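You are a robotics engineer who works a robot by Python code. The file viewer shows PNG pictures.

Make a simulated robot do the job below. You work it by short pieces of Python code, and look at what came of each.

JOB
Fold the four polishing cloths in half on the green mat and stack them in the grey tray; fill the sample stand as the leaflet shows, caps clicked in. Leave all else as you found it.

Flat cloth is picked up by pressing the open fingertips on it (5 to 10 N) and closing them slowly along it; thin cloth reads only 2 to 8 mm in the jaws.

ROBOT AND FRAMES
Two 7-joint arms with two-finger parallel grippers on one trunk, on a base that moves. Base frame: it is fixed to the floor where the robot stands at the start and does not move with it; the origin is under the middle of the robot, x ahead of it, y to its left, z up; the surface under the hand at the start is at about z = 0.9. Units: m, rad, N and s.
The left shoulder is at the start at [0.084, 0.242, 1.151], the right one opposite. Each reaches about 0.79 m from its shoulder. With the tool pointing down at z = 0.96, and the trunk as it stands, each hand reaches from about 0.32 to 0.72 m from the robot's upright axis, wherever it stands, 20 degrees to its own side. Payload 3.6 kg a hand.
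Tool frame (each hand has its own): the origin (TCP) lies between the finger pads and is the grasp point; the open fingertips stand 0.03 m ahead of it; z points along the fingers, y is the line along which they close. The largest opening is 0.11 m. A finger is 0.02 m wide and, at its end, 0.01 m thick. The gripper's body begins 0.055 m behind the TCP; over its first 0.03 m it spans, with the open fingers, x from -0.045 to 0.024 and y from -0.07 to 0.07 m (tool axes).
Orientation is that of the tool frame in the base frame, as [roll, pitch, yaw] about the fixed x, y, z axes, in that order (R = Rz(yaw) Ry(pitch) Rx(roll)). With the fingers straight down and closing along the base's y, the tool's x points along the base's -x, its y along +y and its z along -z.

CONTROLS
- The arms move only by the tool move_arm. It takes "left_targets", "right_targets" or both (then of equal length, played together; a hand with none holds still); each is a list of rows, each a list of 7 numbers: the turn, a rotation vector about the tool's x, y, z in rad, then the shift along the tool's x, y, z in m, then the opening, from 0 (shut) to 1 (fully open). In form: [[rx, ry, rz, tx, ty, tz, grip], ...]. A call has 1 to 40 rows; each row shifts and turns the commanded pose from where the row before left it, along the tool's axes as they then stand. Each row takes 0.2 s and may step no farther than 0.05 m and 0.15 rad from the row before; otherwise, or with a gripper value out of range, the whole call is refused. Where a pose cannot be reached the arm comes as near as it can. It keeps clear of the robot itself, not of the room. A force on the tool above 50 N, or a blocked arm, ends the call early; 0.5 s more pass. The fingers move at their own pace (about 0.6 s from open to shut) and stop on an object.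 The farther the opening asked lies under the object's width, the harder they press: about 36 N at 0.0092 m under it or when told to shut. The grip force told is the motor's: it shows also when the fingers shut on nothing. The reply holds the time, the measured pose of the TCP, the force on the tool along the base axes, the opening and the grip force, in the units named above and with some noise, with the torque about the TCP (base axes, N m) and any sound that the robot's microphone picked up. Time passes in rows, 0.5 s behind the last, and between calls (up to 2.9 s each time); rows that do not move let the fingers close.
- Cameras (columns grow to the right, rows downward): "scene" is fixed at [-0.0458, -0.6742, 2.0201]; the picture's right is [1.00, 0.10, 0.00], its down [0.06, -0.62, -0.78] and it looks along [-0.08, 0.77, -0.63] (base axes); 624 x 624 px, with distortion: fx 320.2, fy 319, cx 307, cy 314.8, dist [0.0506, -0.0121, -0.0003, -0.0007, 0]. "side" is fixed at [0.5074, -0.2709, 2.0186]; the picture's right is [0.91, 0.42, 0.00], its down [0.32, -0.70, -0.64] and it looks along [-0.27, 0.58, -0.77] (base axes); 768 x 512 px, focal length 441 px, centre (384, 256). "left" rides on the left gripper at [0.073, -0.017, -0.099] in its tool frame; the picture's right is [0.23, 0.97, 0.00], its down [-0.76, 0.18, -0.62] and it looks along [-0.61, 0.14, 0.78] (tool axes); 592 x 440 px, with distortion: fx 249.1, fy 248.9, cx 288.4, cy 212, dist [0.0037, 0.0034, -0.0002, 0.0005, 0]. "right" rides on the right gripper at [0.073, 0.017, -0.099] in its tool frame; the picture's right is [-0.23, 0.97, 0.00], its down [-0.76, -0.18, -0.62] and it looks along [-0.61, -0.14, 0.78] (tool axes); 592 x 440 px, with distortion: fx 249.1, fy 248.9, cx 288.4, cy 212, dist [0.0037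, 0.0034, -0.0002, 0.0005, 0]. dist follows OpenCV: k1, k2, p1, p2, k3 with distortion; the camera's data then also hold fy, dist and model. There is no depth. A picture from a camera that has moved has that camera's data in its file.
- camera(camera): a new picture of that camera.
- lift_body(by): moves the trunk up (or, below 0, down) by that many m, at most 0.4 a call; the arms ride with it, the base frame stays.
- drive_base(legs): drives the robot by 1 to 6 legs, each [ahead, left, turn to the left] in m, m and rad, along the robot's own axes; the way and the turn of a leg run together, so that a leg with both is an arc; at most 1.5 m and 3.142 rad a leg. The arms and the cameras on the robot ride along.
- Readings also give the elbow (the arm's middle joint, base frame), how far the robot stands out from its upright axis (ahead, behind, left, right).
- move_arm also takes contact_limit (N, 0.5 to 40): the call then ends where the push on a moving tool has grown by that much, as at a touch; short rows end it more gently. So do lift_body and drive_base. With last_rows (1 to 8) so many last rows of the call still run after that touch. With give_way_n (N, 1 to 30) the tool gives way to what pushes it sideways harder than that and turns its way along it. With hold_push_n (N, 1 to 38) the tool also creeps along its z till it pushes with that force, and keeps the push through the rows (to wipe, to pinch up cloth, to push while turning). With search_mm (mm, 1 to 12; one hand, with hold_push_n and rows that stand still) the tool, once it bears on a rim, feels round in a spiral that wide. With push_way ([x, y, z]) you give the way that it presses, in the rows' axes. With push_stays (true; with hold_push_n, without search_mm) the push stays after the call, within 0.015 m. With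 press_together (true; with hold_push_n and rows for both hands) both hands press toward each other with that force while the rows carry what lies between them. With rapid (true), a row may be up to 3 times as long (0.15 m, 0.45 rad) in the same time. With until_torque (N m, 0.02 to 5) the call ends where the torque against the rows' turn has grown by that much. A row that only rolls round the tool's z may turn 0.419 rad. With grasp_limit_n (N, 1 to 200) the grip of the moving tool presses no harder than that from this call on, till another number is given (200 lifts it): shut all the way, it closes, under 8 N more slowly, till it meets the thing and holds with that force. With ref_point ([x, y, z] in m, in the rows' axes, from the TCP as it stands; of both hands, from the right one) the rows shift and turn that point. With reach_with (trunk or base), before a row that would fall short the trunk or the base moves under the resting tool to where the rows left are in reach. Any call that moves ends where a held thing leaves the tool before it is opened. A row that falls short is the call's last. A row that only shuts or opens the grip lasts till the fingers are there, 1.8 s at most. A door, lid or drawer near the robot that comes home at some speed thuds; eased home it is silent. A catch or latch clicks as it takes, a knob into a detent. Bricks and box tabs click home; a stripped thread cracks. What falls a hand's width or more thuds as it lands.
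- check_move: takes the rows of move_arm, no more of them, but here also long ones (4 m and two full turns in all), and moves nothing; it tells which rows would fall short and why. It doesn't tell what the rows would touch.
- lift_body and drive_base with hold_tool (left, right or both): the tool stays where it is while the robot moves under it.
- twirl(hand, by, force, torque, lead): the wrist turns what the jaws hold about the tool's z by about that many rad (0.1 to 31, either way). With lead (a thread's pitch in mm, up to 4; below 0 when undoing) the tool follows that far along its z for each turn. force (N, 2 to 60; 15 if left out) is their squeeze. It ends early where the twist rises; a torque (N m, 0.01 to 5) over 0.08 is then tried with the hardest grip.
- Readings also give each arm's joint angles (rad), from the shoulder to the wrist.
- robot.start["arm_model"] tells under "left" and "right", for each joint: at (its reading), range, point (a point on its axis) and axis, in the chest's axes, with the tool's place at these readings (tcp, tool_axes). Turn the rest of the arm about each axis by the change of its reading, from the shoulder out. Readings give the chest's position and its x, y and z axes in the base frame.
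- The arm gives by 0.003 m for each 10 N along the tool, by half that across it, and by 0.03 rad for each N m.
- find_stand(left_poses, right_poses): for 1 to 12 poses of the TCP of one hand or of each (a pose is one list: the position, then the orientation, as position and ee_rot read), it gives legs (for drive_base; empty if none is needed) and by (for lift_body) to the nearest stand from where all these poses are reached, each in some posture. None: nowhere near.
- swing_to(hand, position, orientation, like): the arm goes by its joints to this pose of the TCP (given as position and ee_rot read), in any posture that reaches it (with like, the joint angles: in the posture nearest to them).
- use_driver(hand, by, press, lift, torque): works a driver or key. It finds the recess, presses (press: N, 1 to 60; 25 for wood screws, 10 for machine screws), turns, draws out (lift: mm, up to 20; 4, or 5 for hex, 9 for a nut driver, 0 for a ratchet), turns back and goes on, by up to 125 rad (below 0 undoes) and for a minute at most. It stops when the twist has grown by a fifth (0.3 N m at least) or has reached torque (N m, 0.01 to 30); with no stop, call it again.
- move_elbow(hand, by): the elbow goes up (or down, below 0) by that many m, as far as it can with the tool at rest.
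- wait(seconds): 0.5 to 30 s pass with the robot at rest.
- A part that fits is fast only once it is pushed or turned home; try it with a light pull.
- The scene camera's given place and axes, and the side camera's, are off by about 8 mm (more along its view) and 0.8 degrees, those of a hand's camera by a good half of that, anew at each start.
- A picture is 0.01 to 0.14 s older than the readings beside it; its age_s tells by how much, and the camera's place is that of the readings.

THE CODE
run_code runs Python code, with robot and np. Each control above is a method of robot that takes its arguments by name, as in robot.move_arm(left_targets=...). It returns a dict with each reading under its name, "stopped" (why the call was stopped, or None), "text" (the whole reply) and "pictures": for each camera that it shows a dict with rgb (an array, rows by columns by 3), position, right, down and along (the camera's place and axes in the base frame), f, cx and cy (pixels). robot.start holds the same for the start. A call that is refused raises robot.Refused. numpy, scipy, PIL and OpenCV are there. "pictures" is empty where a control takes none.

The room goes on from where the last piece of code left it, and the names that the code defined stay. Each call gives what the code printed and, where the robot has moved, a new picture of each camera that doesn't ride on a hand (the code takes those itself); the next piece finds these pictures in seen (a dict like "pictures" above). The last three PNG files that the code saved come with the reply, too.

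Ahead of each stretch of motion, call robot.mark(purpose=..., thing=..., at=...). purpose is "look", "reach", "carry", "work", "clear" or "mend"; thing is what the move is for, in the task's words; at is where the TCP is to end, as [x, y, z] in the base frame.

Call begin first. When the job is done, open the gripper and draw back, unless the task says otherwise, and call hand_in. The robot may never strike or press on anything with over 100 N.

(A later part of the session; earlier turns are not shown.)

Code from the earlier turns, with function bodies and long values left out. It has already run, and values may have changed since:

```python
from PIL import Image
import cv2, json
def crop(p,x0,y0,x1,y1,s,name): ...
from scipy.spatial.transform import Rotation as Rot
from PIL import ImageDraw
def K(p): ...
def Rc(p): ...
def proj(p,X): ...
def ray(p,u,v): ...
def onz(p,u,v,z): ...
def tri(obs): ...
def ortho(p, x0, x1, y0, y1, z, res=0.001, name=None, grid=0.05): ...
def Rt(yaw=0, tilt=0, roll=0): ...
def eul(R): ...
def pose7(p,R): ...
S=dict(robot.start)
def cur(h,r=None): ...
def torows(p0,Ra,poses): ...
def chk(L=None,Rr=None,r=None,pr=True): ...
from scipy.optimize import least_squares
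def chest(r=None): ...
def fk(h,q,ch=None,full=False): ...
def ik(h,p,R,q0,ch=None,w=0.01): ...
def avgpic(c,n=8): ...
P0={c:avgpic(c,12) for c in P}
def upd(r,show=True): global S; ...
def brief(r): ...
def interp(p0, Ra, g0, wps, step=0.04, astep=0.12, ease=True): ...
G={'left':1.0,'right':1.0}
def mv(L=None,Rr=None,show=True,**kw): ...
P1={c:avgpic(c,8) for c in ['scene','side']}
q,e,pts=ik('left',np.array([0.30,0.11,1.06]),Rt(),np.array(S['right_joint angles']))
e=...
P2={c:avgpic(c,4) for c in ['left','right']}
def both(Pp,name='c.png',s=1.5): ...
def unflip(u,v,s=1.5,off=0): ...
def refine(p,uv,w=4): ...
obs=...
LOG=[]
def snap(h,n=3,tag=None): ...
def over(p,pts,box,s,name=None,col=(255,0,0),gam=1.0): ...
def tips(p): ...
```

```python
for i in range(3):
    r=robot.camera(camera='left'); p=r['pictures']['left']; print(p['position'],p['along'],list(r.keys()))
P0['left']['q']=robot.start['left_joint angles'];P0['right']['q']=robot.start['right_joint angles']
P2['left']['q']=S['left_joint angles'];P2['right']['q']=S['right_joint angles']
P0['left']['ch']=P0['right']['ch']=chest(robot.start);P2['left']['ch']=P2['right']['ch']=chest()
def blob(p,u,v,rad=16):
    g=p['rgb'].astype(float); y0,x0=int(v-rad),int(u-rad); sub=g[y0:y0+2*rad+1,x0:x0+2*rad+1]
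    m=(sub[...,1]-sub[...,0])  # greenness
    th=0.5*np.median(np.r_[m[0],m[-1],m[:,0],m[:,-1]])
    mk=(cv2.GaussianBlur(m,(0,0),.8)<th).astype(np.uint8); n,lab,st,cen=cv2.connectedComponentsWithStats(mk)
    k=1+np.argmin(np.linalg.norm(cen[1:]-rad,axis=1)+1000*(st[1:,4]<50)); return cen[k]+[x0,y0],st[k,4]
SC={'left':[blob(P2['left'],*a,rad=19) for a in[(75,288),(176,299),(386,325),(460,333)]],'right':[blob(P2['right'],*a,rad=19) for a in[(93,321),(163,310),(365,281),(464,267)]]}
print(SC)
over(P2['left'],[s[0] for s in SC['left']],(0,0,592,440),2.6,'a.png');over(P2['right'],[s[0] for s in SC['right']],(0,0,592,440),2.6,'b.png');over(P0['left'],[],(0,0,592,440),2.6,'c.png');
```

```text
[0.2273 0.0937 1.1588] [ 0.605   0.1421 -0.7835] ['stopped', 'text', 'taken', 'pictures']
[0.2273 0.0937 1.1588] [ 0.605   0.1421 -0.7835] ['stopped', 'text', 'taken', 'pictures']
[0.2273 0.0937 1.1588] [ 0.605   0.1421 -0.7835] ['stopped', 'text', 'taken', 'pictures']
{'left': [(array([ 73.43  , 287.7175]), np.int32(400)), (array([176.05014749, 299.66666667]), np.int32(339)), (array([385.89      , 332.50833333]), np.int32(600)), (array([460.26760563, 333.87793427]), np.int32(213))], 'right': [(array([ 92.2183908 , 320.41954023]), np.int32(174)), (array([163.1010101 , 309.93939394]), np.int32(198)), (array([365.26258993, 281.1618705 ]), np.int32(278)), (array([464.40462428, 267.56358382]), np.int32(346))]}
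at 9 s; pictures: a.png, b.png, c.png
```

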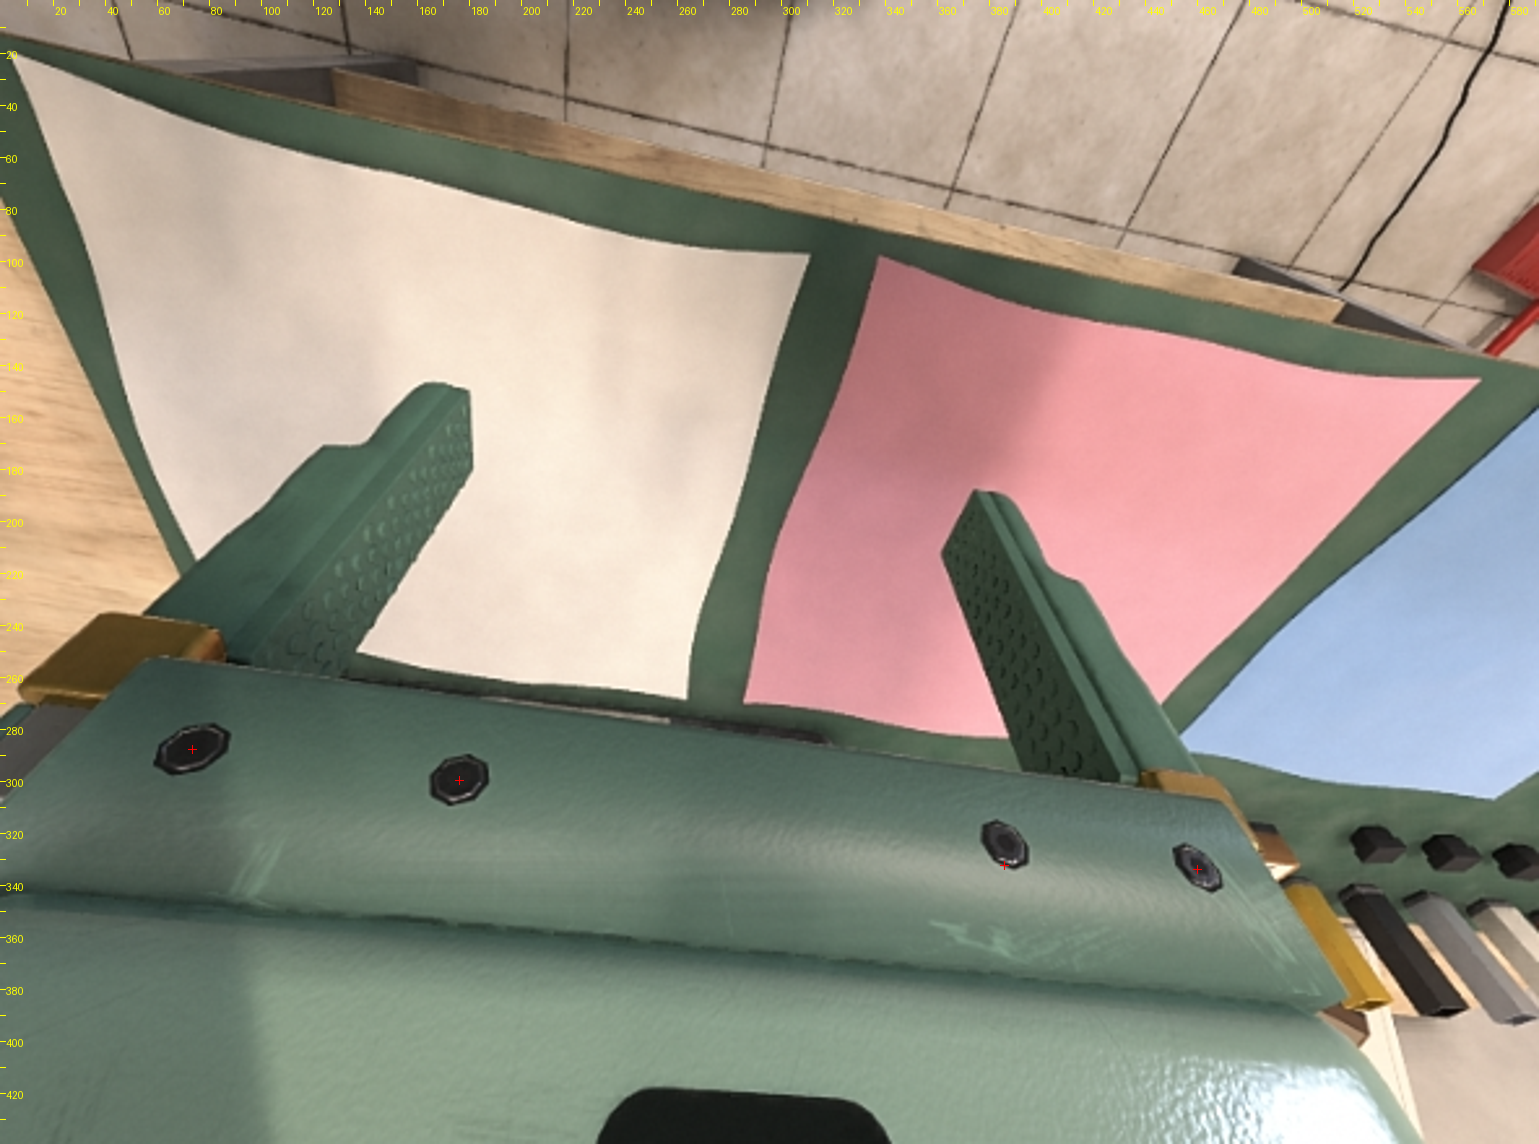

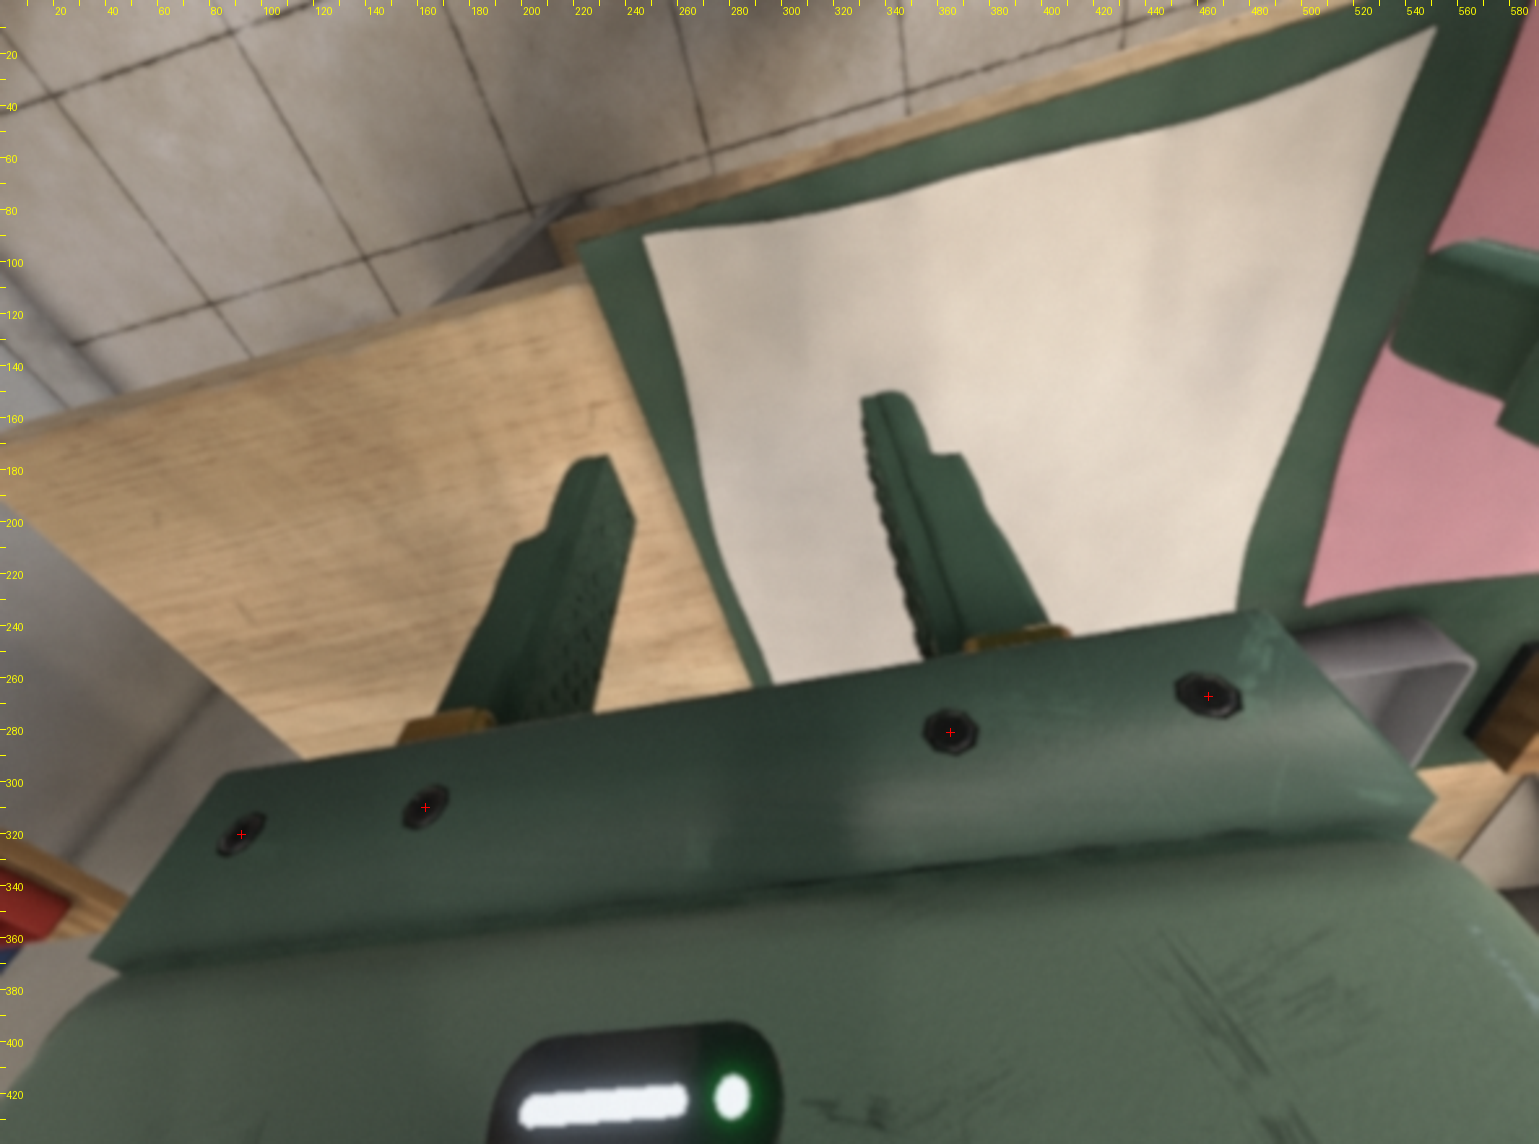

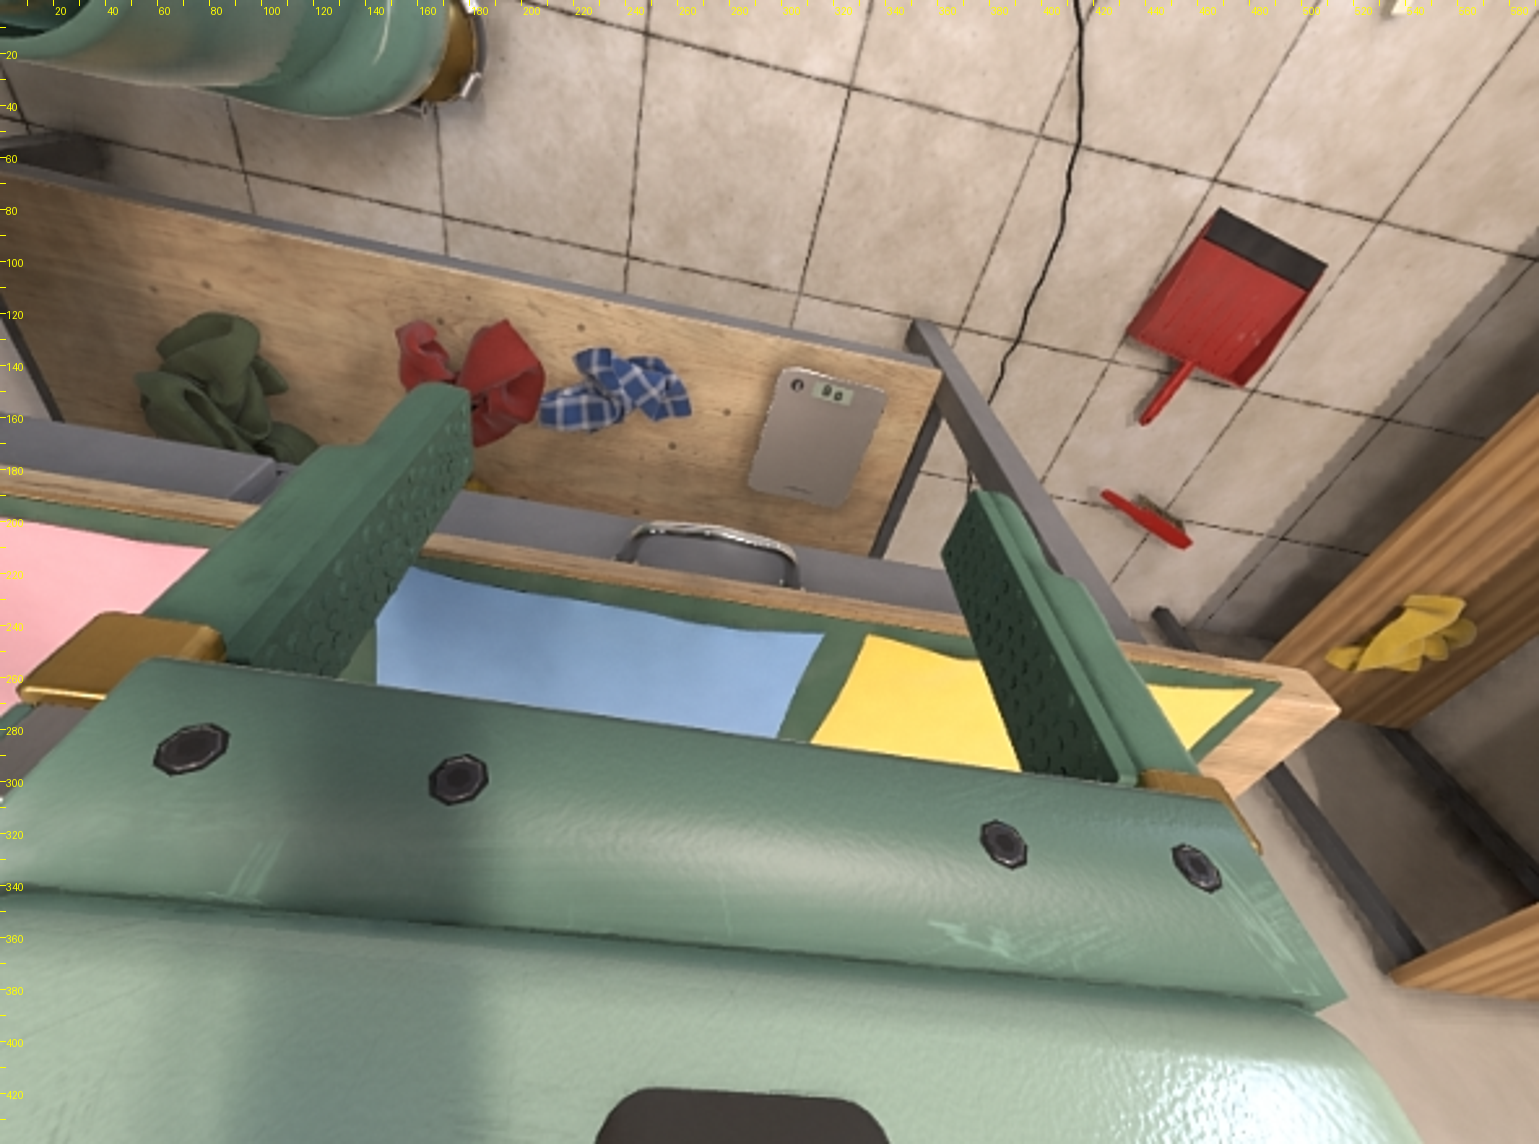

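```python
def mount(h):
    s=1 if h=='left' else -1
    a=np.radians(13.12); b=np.radians(38.57)
    right=np.array([s*np.sin(a),np.cos(a),0]); hz=np.array([-np.cos(a),s*np.sin(a),0])
    along=hz*np.sin(b)+np.array([0,0,np.cos(b)]); down=np.cross(along,right)
    return np.array([0.0731,-s*0.0169,-0.099]),np.array([right,down,along])
def toolpose(p):
    m,M=mount(p['h']); U,_,Vt=np.linalg.svd(Rc(p)); R=(U@Vt).T@M; return p['position']-R@m,R
for p in LOG: a,R=toolpose(p); print(np.round(a-p['tp'],4),np.round(Rot.from_matrix(R.T@p['tR']).as_rotvec(),4))
for c in ['scene','side']: P0[c]['h']=c;P1[c]['h']=c
CAL={h:np.zeros(6) for h in ['left','right','scene','side']}
def corr(p,cal=None,d=None):
    # corrected camera dict ; d: optional arm error (rotvec, shift) in base frame
    cal=(cal or CAL)[p['h']]; o=dict(p)
    if p['h'] in('scene','side'):
        R=Rot.from_rotvec(cal[:3]).as_matrix()@Rc(p); pos=p['position']+cal[3:]
    else:
        if 'TP' not in p: p['TP']=toolpose(p)
        tp,tR=p['TP']
        if d is not None: tp=tp+d[3:]; tR=Rot.from_rotvec(d[:3]).as_matrix()@tR
        m,M=mount(p['h']); R=Rot.from_rotvec(cal[:3]).as_matrix()@M@tR.T; pos=tp+tR@(m+cal[3:]); o['tp'],o['tR']=tp,tR
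    o['position']=pos;o['right'],o['down'],o['along']=R; return o
def toolcam(h,cal=None):
    cal=(cal or CAL)[h]; m,M=mount(h); o={k:P0[h][k] for k in('f','fy','cx','cy','dist')}
    o['position']=m+cal[3:]; o['right'],o['down'],o['along']=Rot.from_rotvec(cal[:3]).as_matrix()@M; return o
TIP=[('left',.1099,1,-1,180.2,149.7),('left',.1099,-1,-1,181.4,179.5),('left',.1099,1,1,374.6,187.8),('left',.1099,-1,1,361.6,212.0),
('right',.0549,1,-1,233.2,174.4),('right',.0549,-1,-1,244,199.5),('right',.0549,1,1,330.8,152.8),
('right',.1099,1,-1,190.4,183.7),('right',.1099,-1,-1,203.9,207.3),('right',.1099,1,1,381.5,141.6),('right',.1099,-1,1,381.6,171.5)]
SCR={'left':[(73.43,287.7),(176.05,299.67),(386.0,324.6),(460.27,333.6)],'right':[tuple(s[0]) for s in SC['right']]}
def f26(u,v,s=2.6): return ((u+.5)/s-.5,(v+.5)/s-.5)
W={
 'wNL':[(P2['left'],f26(809,254)),(P2['right'],f26(1437,26)),(P0['right'],(374.4,56.9)),(P1['side'],(368,394))],
 'wNR':[(P2['left'],f26(9,52)),(P2['right'],f26(642,236)),(P0['right'],(189.6,103.0))],
 'pFR':[(P2['left'],(285.5,270.2)),(P2['right'],f26(1304,607)),(P1['side'],(461.4,424.5)),(P0['right'],(392.3,208.3))],
 'pNR':[(P2['left'],f26(878,255)),(P0['right'],(394.4,46.5)),(P1['side'],(370.5,384.5))],
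 'wFL':[(P2['left'],(263.8,268.8)),(P0['right'],(375,213.2)),(P1['side'],(459.2,438))],
}
W['pNL']=[(P2['left'],f26(1483,379)),(P1['side'],(407,311))]
W['bFL']=[(P2['left'],f26(1494,799)),(P1['side'],(514,274))]
W['bNL']=[(P0['left'],f26(825,634)),(P1['side'],(440,247))]
W['yNL']=[(P0['left'],f26(1255,689)),(P1['side'],(464,195))]
W['yNR']=[(P0['left'],f26(867,634)),(P1['side'],(443,241))]
over(P1['side'],[],(350,180,560,450),4.5,'a.png'); over(P1['scene'],[],(380,280,580,510),5,'b.png');
```

```text
[-0.0008  0.0006  0.    ] [ 0.0008 -0.0002  0.002 ]
[-0.0004  0.0008 -0.0001] [0.0013 0.0001 0.0014]
[ 0.0004  0.0002 -0.0002] [0.0004 0.0004 0.0006]
[0.0007 0.0001 0.    ] [0.0013 0.0007 0.002 ]
at 9 s; pictures: a.png, b.png
```

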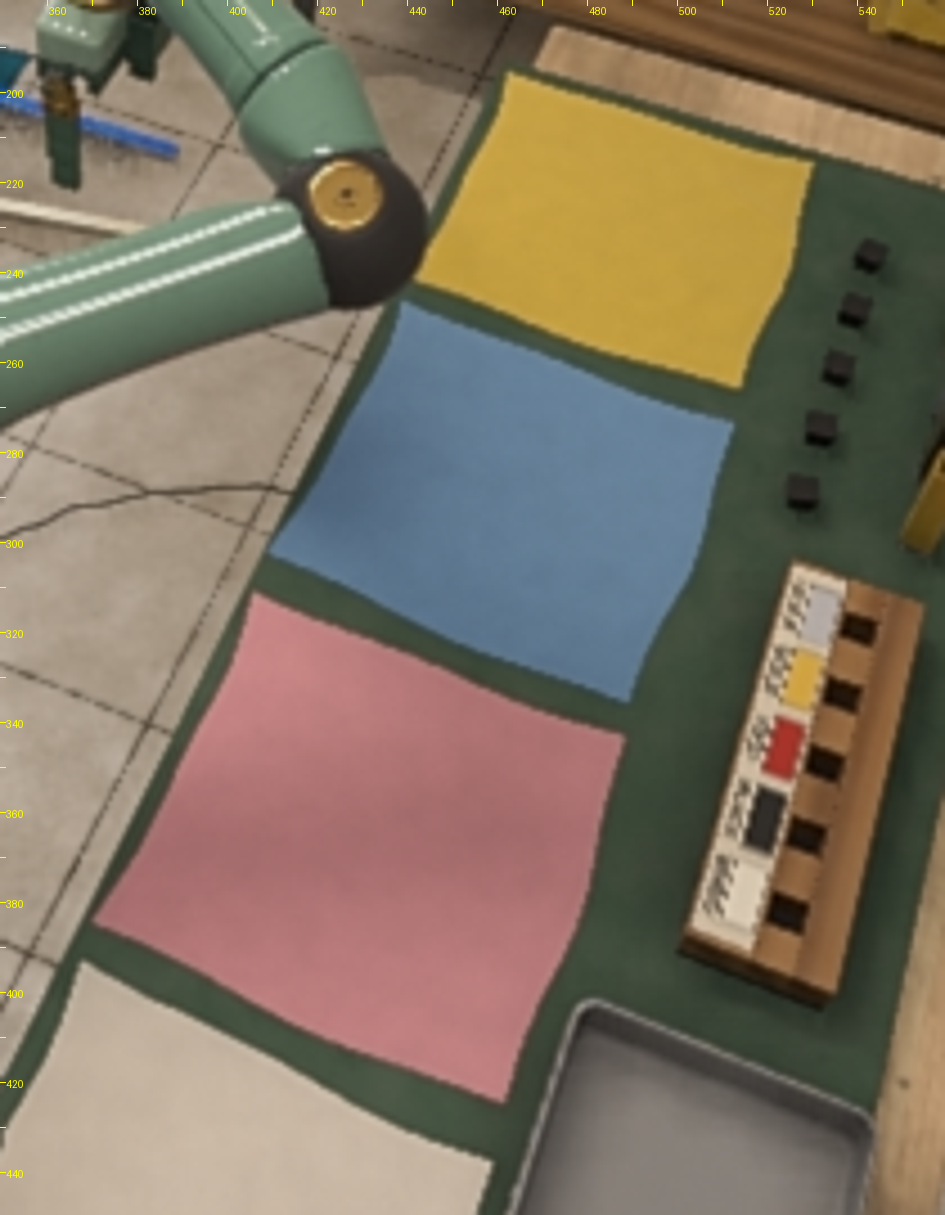

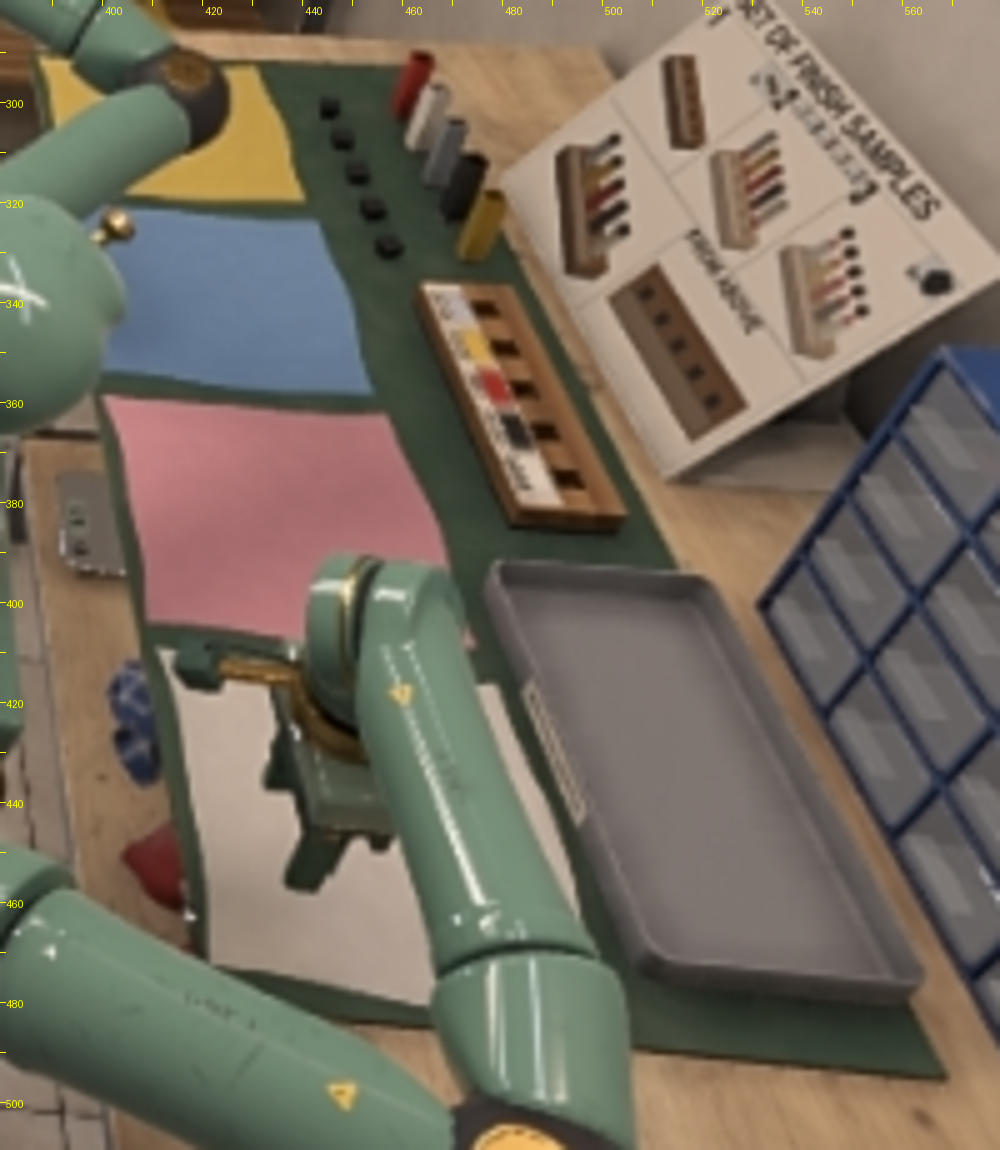

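```python
def sd(u,v): return (P1['side'],(350+(u+.5)/4.5-.5,180+(v+.5)/4.5-.5))
def sc(u,v): return (P1['scene'],(380+(u+.5)/5-.5,280+(v+.5)/5-.5))
for k in W: W[k]=[o for o in W[k] if o[0] is not P1['side']]
for k,o in {'wNL':[sd(81,960),sc(157,647)],'pFR':[sd(505,1105),sc(476,648)],'pNR':[sd(92,921),sc(146,623)],'wFL':[sd(494,1161),sc(499,684)],
 'pNL':[sd(253,590),sc(102,395)],'bFL':[sd(735,422),sc(319,221)],'bNL':[sd(402,300)],'yNL':[sd(507,70),sc(39,56)],'yNR':[sd(414,280)],
 'wNR':[sc(208,964)],'yFL':[sd(814,162),sc(259,66)],'yFR':[sd(741,389),sc(305,202)],'bFR':[sd(629,703),sc(374,395)],'pFL':[sd(626,737),sc(387,415)],'bNR':[sd(269,553)],
 'wFR':[(P0['right'],(245.8,234.2))]}.items():
    W.setdefault(k,[]).extend(o)
PLANE={k:'zc' for k in W}
CAMS=['left','right','scene','side']
def BA(W,PLANE,zpri={},verbose=True,sig_pic=(0.002,0.0012),sig_hand=(0.004,0.0025),extra=None):
    pics=[];
    for o in W.values():
        for p,uv in o:
            if p['h'] in('left','right') and not any(p is q for q in pics): pics.append(p)
    pi={id(p):i for i,p in enumerate(pics)}
    names=list(W); pl=sorted(set(PLANE.values()))
    X0=[]
    for k in names:
        o=[(corr(p),*uv) for p,uv in W[k]]
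        X0.append(onz(*o[0],0.907) if (k in PLANE and PLANE[k]=='zc') or len(o)<2 else tri(o)[0])
    z0=[np.mean([X0[i][2] for i,k in enumerate(names) if PLANE.get(k)==z]) for z in pl]
    x0=np.r_[np.concatenate([CAL[c] for c in CAMS]),[.0094,.03,0,0.024,-0.064,.025,.05],np.zeros(12),np.zeros(6*len(pics)),z0,np.ravel(X0)]
    def un(x):
        cal={c:x[6*i:6*i+6] for i,c in enumerate(CAMS)};g=x[24:31];hd={'left':x[31:37],'right':x[37:43]};n=43
        dp=x[n:n+6*len(pics)].reshape(-1,6);n+=6*len(pics);z=dict(zip(pl,x[n:n+len(pl)]));n+=len(pl)
        return cal,g,hd,dp,z,x[n:].reshape(-1,3)
    def f(x,rep=False):
        cal,g,hd,dp,z,X=un(x);r=[]
        tc={h:toolcam(h,cal) for h in('left','right')}
        for h,op,sx,sy,u,v in TIP:
            e=proj(tc[h],[sx*g[0],sy*(op/2+g[2]),g[1]])[0]-[u,v]; r+=list(e/0.6)
            if rep: print('tip',h,np.round(e,1))
        for h in tc:
            e=proj(tc[h],[[g[3],y,g[4]] for y in(-g[6],-g[5],g[5],g[6])])-SCR[h]; r+=list(e.ravel()/0.7)
            if rep: print('scr',h,np.round(e,1).tolist())
        r+=[(g[0]-.0097)/.0006,(g[1]-.03)/.0008,g[2]/.0004]
        for c in CAMS:
            s=(0.006,0.003) if c in tc else (0.012,0.007); r+=list(cal[c][:3]/s[0])+list(cal[c][3:]/s[1])
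        for h in hd: r+=list(hd[h][:3]/sig_hand[0])+list(hd[h][3:]/sig_hand[1])
        r+=list((dp[:,:3]/sig_pic[0]).ravel())+list((dp[:,3:]/sig_pic[1]).ravel())
        cc={}
        for i,k in enumerate(names):
            es=[]
            for p,uv in W[k]:
                if id(p) not in cc: cc[id(p)]=corr(p,cal,(hd[p['h']]+dp[pi[id(p)]]) if id(p) in pi else None)
                e=proj(cc[id(p)],X[i])[0]-uv; r+=list(e/0.7); es.append(np.round(e,1).tolist())
            if k in PLANE: r.append((X[i][2]-z[PLANE[k]])/0.0004)
            if rep: print(k,np.round(X[i],4),es)
        for k,(m,s) in zpri.items(): r.append((z[k]-m)/s)
        if extra: r+=list(extra(dict(zip(names,X)),z))
        return np.array(r)
    s=least_squares(f,x0,x_scale=0.003,loss='soft_l1',f_scale=2)
    cal,g,hd,dp,z,X=un(s.x)
    if verbose: f(s.x,True)
    print('cal',{c:np.round(v,4).tolist() for c,v in cal.items()},'\ng',np.round(g,4),'hd',{c:np.round(v,4).tolist() for c,v in hd.items()},z,s.cost)
    if verbose: print(np.round(dp,4))
    return cal,g,hd,{id(p):dp[i] for i,p in enumerate(pics)},z,dict(zip(names,X))
cal,g,HD,DP,Z,XW=BA(W,PLANE)
CAL.update(cal)
```

```text
tip left [-0.2 -0.1]
tip left [ 0.1 -0.3]
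tip left [-0.1  0.3]
tip left [0.4 0.1]
tip right [ 0.3 -0.3]
tip right [ 0.3 -0.1]
tip right [-0.6  0.1]
tip right [-0.1 -0.2]
tip right [0.  0.2]
tip right [-0.   0.1]
tip right [0.  0.2]
scr left [[-0.1, 0.1], [0.1, -0.0], [0.2, -0.0], [-0.3, -0.1]]
scr right [[-0.0, -0.1], [-0.1, 0.1], [-0.0, 0.1], [0.1, -0.2]]
wNL [0.2752 0.1306 0.9079] [[-0.1, 0.0], [0.1, 0.1], [-0.0, -0.2], [-0.1, 0.2], [0.1, 0.2]]
wNR [ 0.2736 -0.1182  0.9079] [[0.0, -0.2], [0.1, 0.0], [-0.1, 0.3], [0.2, -0.1]]
pFR [0.5247 0.1598 0.908 ] [[-0.1, -0.1], [-0.5, 0.0], [0.5, -0.3], [0.2, -0.4], [0.2, 0.1]]
pNR [0.2701 0.1547 0.9079] [[-0.2, -0.1], [0.3, 0.1], [-0.1, 0.2], [0.1, -0.2]]
wFL [0.5295 0.1273 0.9079] [[0.3, 0.3], [-0.4, -0.1], [0.1, 0.2], [-0.6, 0.2]]
pNL [0.2634 0.4064 0.9079] [[0.1, 0.0], [0.0, 0.2], [0.0, -0.1]]
bFL [0.5143 0.6851 0.9079] [[-0.1, 0.2], [-0.1, -0.1], [-0.3, -0.1]]
bNL [0.2618 0.6888 0.9079] [[0.1, -0.2], [0.3, 0.3]]
yNL [0.2496 0.9663 0.9079] [[-0.1, -0.3], [0.5, -0.1], [-0.2, -0.1]]
yNR [0.2581 0.7129 0.9078] [[-0.1, 0.5], [-0.9, -0.4]]
yFL [0.5041 0.9688 0.9079] [[0.2, 0.1], [-0.4, 0.0]]
yFR [0.5101 0.7164 0.9079] [[-0.2, -0.1], [0.4, -0.1]]
bFR [0.5126 0.4334 0.9079] [[-0.1, -0.1], [0.1, 0.1]]
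pFL [0.518  0.4091 0.9079] [[-0.1, -0.1], [0.1, 0.0]]
bNR [0.2609 0.4387 0.9079] [[0.0, 0.0]]
wFR [ 0.5265 -0.1241  0.9079] [[0.0, -0.0]]
cal {'left': [-0.0043, 0.0042, -0.0075, 0.0038, 0.005, 0.0037], 'right': [-0.004, 0.0011, -0.0062, -0.0002, 0.0025, 0.0008], 'scene': [0.003, 0.0161, 0.0039, 0.0003, -0.0009, -0.001], 'side': [-0.0036, 0.0052, 0.0164, -0.0001, -0.0019, 0.0019]} 
g [ 0.0093  0.0297  0.0009  0.0226 -0.0637  0.0254  0.0463] hd {'left': [-0.0006, -0.0002, -0.0019, -0.0013, -0.0018, 0.0004], 'right': [0.0006, 0.0026, -0.0017, 0.0012, 0.0022, -0.0005]} {'zc': np.float64(0.9079055257693555)} 18.220116418996557
[[ 0.0003 -0.     -0.0005 -0.0004 -0.0003  0.0002]
 [-0.0003  0.0001 -0.0012  0.0008 -0.0003 -0.0003]
 [ 0.0005  0.0005  0.0007 -0.0005  0.0009  0.0002]
 [-0.0005 -0.      0.      0.0001 -0.0001 -0.0001]]
at 9 s; pictures: none, as the robot has not moved
```

```python
cs=corr(P1['scene']);cd=corr(P1['side'])
def T2(a,b): 
    X,res=tri([(cd,*sd(*a)[1]),(cs,*sc(*b)[1])]); return np.round(X,4),res
print('tray rim near-left',T2((588,1002),(492,565)),'far-left',T2((872,1118),(706,576)))
ortho(cs,0.5,0.8,-0.16,0.3,0.937,0.0005,'a.png');ortho(cd,0.5,0.8,-0.16,0.3,0.937,0.0005,'b.png');ortho(corr(P0['right']),0.5,0.8,-0.16,0.3,0.937,0.0005,'c.png')
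for sp in [0.16,0.14,0.13,0.12,0.11]:
  for x in [0.29,0.53]:
    print(sp,x,end=' ');chk([([x,0.006+sp/2,0.94],Rt(),.1)],[([x,0.006-sp/2,0.94],Rt(),.1)])
```

```text
tray rim near-left (array([0.5471, 0.2236, 0.9334]), [array([-0.1, -0.2]), array([0.1, 0.1])]) far-left (array([0.703, 0.223, 0.945]), [array([-0.1, -0.1]), array([0.1, 0.1])])
0.16 0.29 every row is in reach
0.16 0.53 every row is in reach
0.14 0.29 every row is in reach
0.14 0.53 every row is in reach
0.13 0.29 every row is in reach
0.13 0.53 every row is in reach
0.12 0.29 every row is in reach
0.12 0.53 every row is in reach
0.11 0.29 every row is in reach
0.11 0.53 every row is in reach
at 9 s; pictures: scene, side, a.png, b.png, c.png
```

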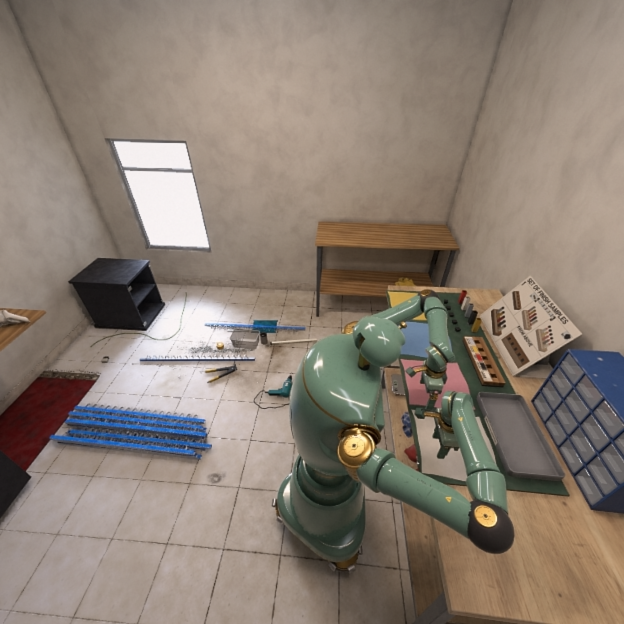

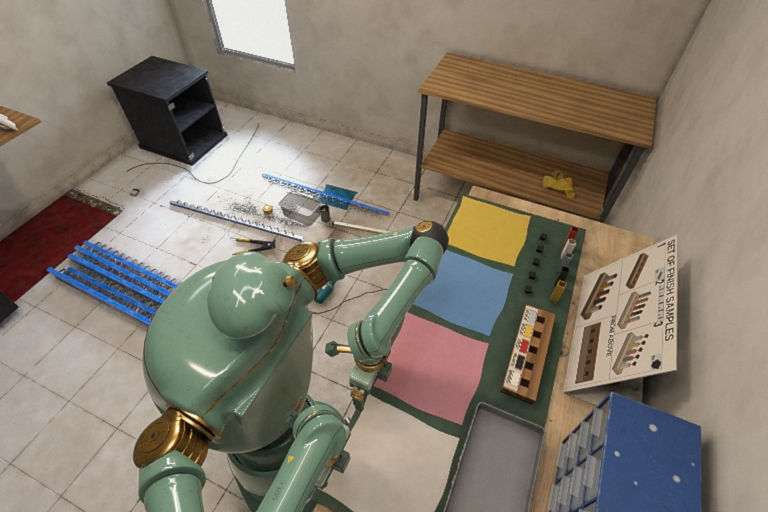

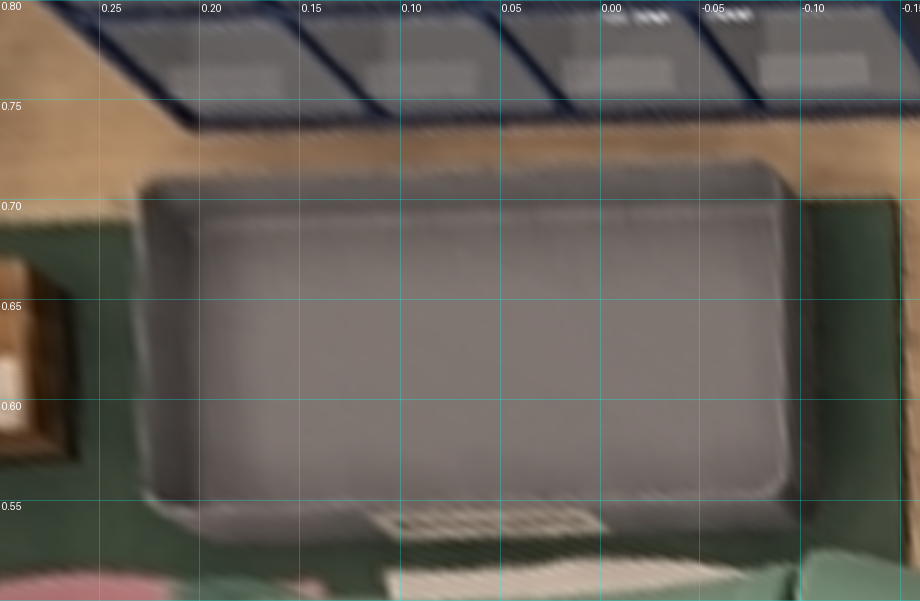

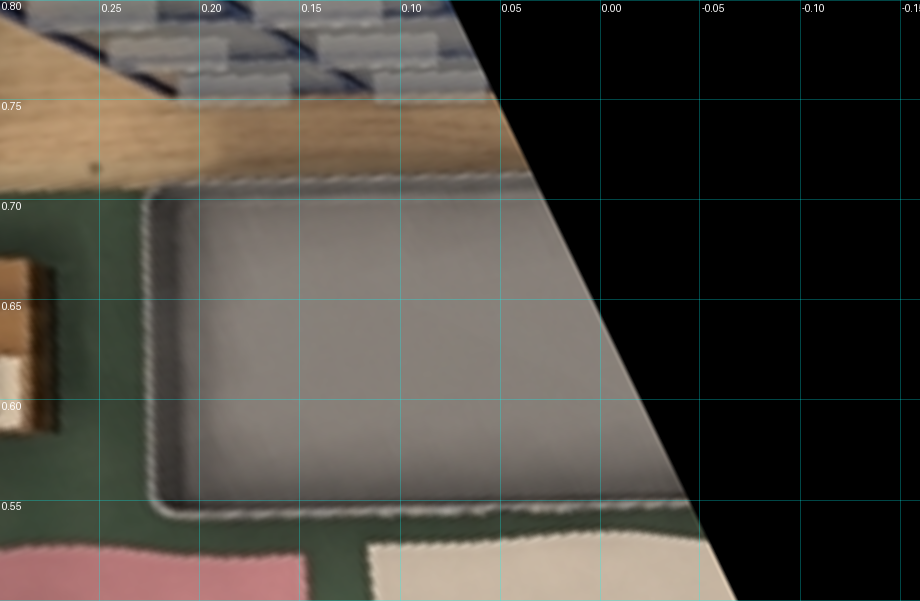

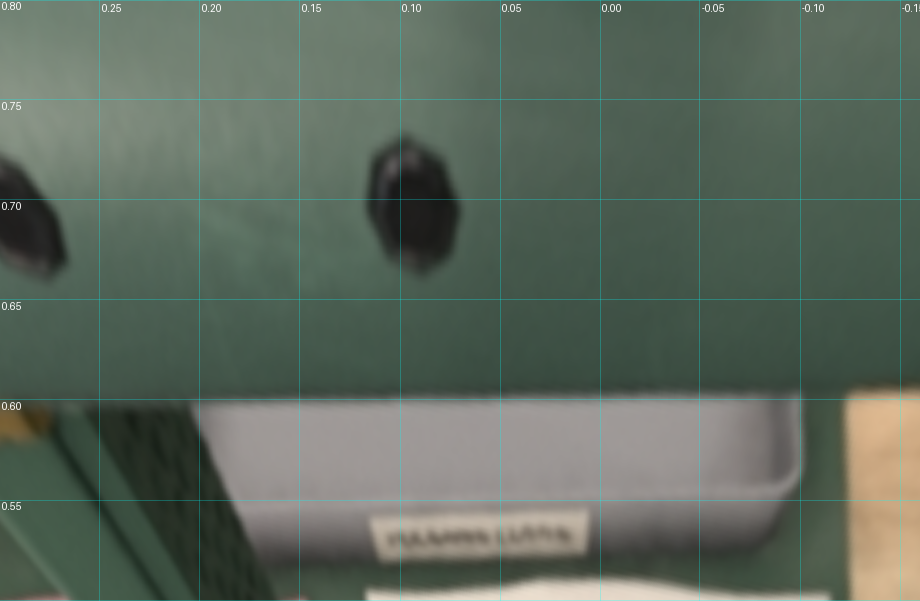

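```python
def snap(h,n=3,tag=None):
    p=avgpic(h,n); p['op']=S[h+'_opening']; p['h']=h; p['tag']=tag; p['q']=S[h+'_joint angles']; p['ch']=chest(); LOG.append(p); return p
def snap2(tag=None,name='c.png'):
    Pp={h:snap(h,tag=tag) for h in('left','right')}; both(Pp,name); return Pp
def cc(p): return corr(p,d=HD[p['h']]) if p['h'] in HD else corr(p)
def lin(p0,Ra,g0,p1,Rb,g1,n,ease=False):
    out=[];rv=Rot.from_matrix(Ra.T@Rb).as_rotvec()
    for i in range(1,n+1):
        s=i/n
        if ease: s=0.5-0.5*np.cos(np.pi*s)
        out.append((np.array(p0)+(np.array(p1)-p0)*s,Ra@Rot.from_rotvec(rv*s).as_matrix(),g0+(g1-g0)*s))
    return out
pl=np.array([0.290,0.0966,0.943])-HD['left'][3:]; pr=np.array([0.289,-0.084,0.943])-HD['right'][3:]
robot.mark(purpose='reach',thing='white polishing cloth',at=pl.tolist())
L=lin(*cur('left'),0.4,pl,Rt(),0.4,6,True); Rr=lin(*cur('right'),0.4,pr,Rt(),0.4,6,True)
r=mv(L,Rr)
A=snap2('w_pre')
```

```text
t=10.4 stop=None base=[-0.0429, 0.0282, -0.0]
 l p=[0.2914, 0.0985, 0.9425] rot=[3.138, 0.003, 3.138] F=[0.2, -0.1, 0.2] op=0.0437 gf=0.0
 r p=[0.2886, -0.0865, 0.9439] rot=[-3.142, 0.005, 3.136] F=[-0.1, 0.2, -0.1] op=0.0441 gf=0.0 {"left joints allow a turn about the tool's z of": [1.222, -5.411], "right joints allow a turn about the tool's z of": [5.411, -1.222]}
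at 10 s; pictures: scene, side, c.png
```

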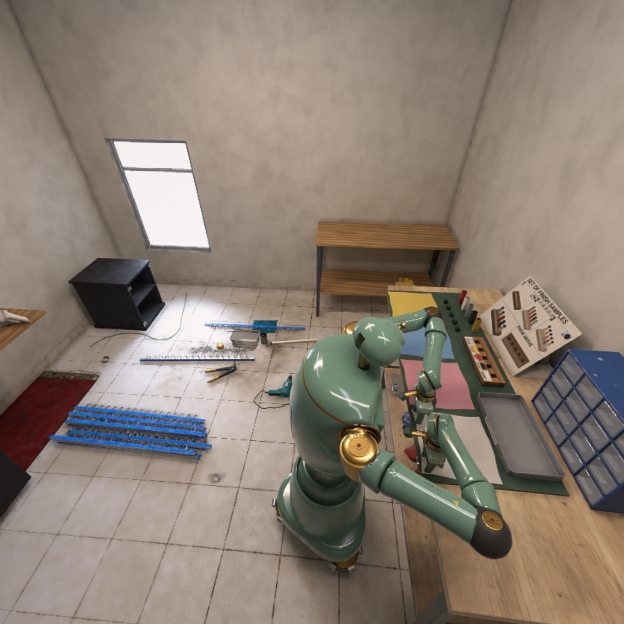

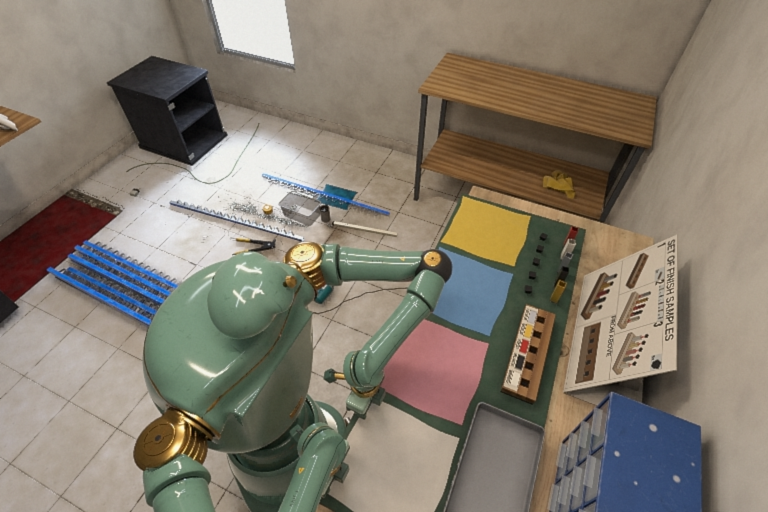

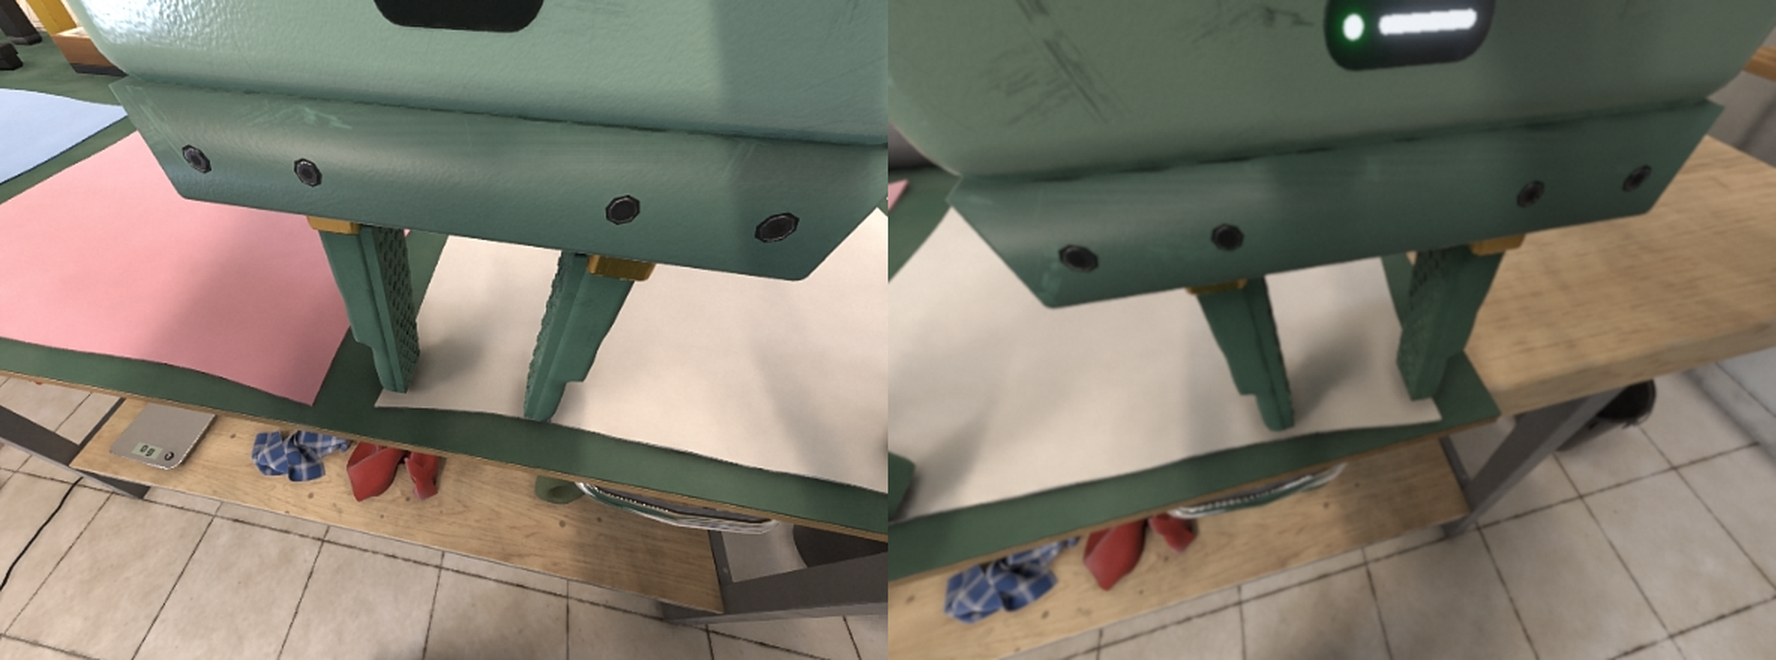

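```python
def pinch(g0=0.4,inw=0.016,n=9,force=7,pre=3):
    def rows(s):
        return [[0,0,0,0,0,0,g0]]*pre+[[0,0,0,0,-s*inw/n,0,float(max(0,g0*(1-(i+1)/n)))] for i in range(n)]+[[0,0,0,0,0,0,0]]*2
    G['left']=G['right']=0
    return upd(robot.move_arm(left_targets=rows(1),right_targets=rows(-1),hold_push_n=force))
robot.mark(purpose='work',thing='white polishing cloth',at=[0.291,0.082,0.936])
r=pinch(); print(r['text'])
A=snap2('w_pinch')
```

```text
t=13.3 stop=None base=[-0.0429, 0.0281, -0.0]
 l p=[0.2914, 0.0833, 0.9379] rot=[3.136, 0.003, -3.141] F=[-0.7, 4.2, 6.9] op=0.0024 gf=36.2
 r p=[0.2886, -0.0707, 0.9402] rot=[-3.131, 0.0, 3.133] F=[0.3, -5.1, 8.0] op=0.0024 gf=36.1 {'left_mean force': [-0.56, 4.21, 7.25], 'right_mean force': [0.3, -4.92, 7.63], "left joints allow a turn about the tool's z of": [1.222, -5.411], "right joints allow a turn about the tool's z of": [5.411, -1.222]}
t: 13.3
left_position: [0.2914, 0.0833, 0.9379]
left_ee_rot: [3.136, 0.003, -3.141]
left_wrist_force: [-0.7, 4.2, 6.9]
left_mean force: [-0.56, 4.21, 7.25]
left_torque: [0.13, 0.04, 0.0]
left_opening: 0.0024
left_grip_force: 36.2
left_joint angles: [1.874, 0.384, -1.775, 2.244, -2.077, 1.653, -1.791]
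left_elbow: [0.3402, 0.3622, 1.1841]
right_position: [0.2886, -0.0707, 0.9402]
right_ee_rot: [-3.131, 0.0, 3.133]
right_wrist_force: [0.3, -5.1, 8.0]
right_mean force: [0.3, -4.92, 7.63]
right_torque: [-0.1, -0.07, 0.0]
right_opening: 0.0024
right_grip_force: 36.1
right_joint angles: [1.88, 0.552, -1.785, 2.349, -2.098, 1.677, -1.854]
right_elbow: [0.3211, -0.351, 1.183]
left joints allow a turn about the tool's z of: [1.222, -5.411]
right joints allow a turn about the tool's z of: [5.411, -1.222]
trunk travel left (down, up): [-0.268, 0.495]
robot x, y, heading: [-0.0429, 0.0281, -0.0]
stands out: [0.44, 0.3, 0.4, 0.45]
chest position: [0.0223, 0.0298, 1.1558]
chest axes: [[0.9843, 0.0001, -0.1766], [-0.0001, 1.0, 0.0], [0.1766, 0.0, 0.9843]]
at 13 s; pictures: scene, side, c.png
```

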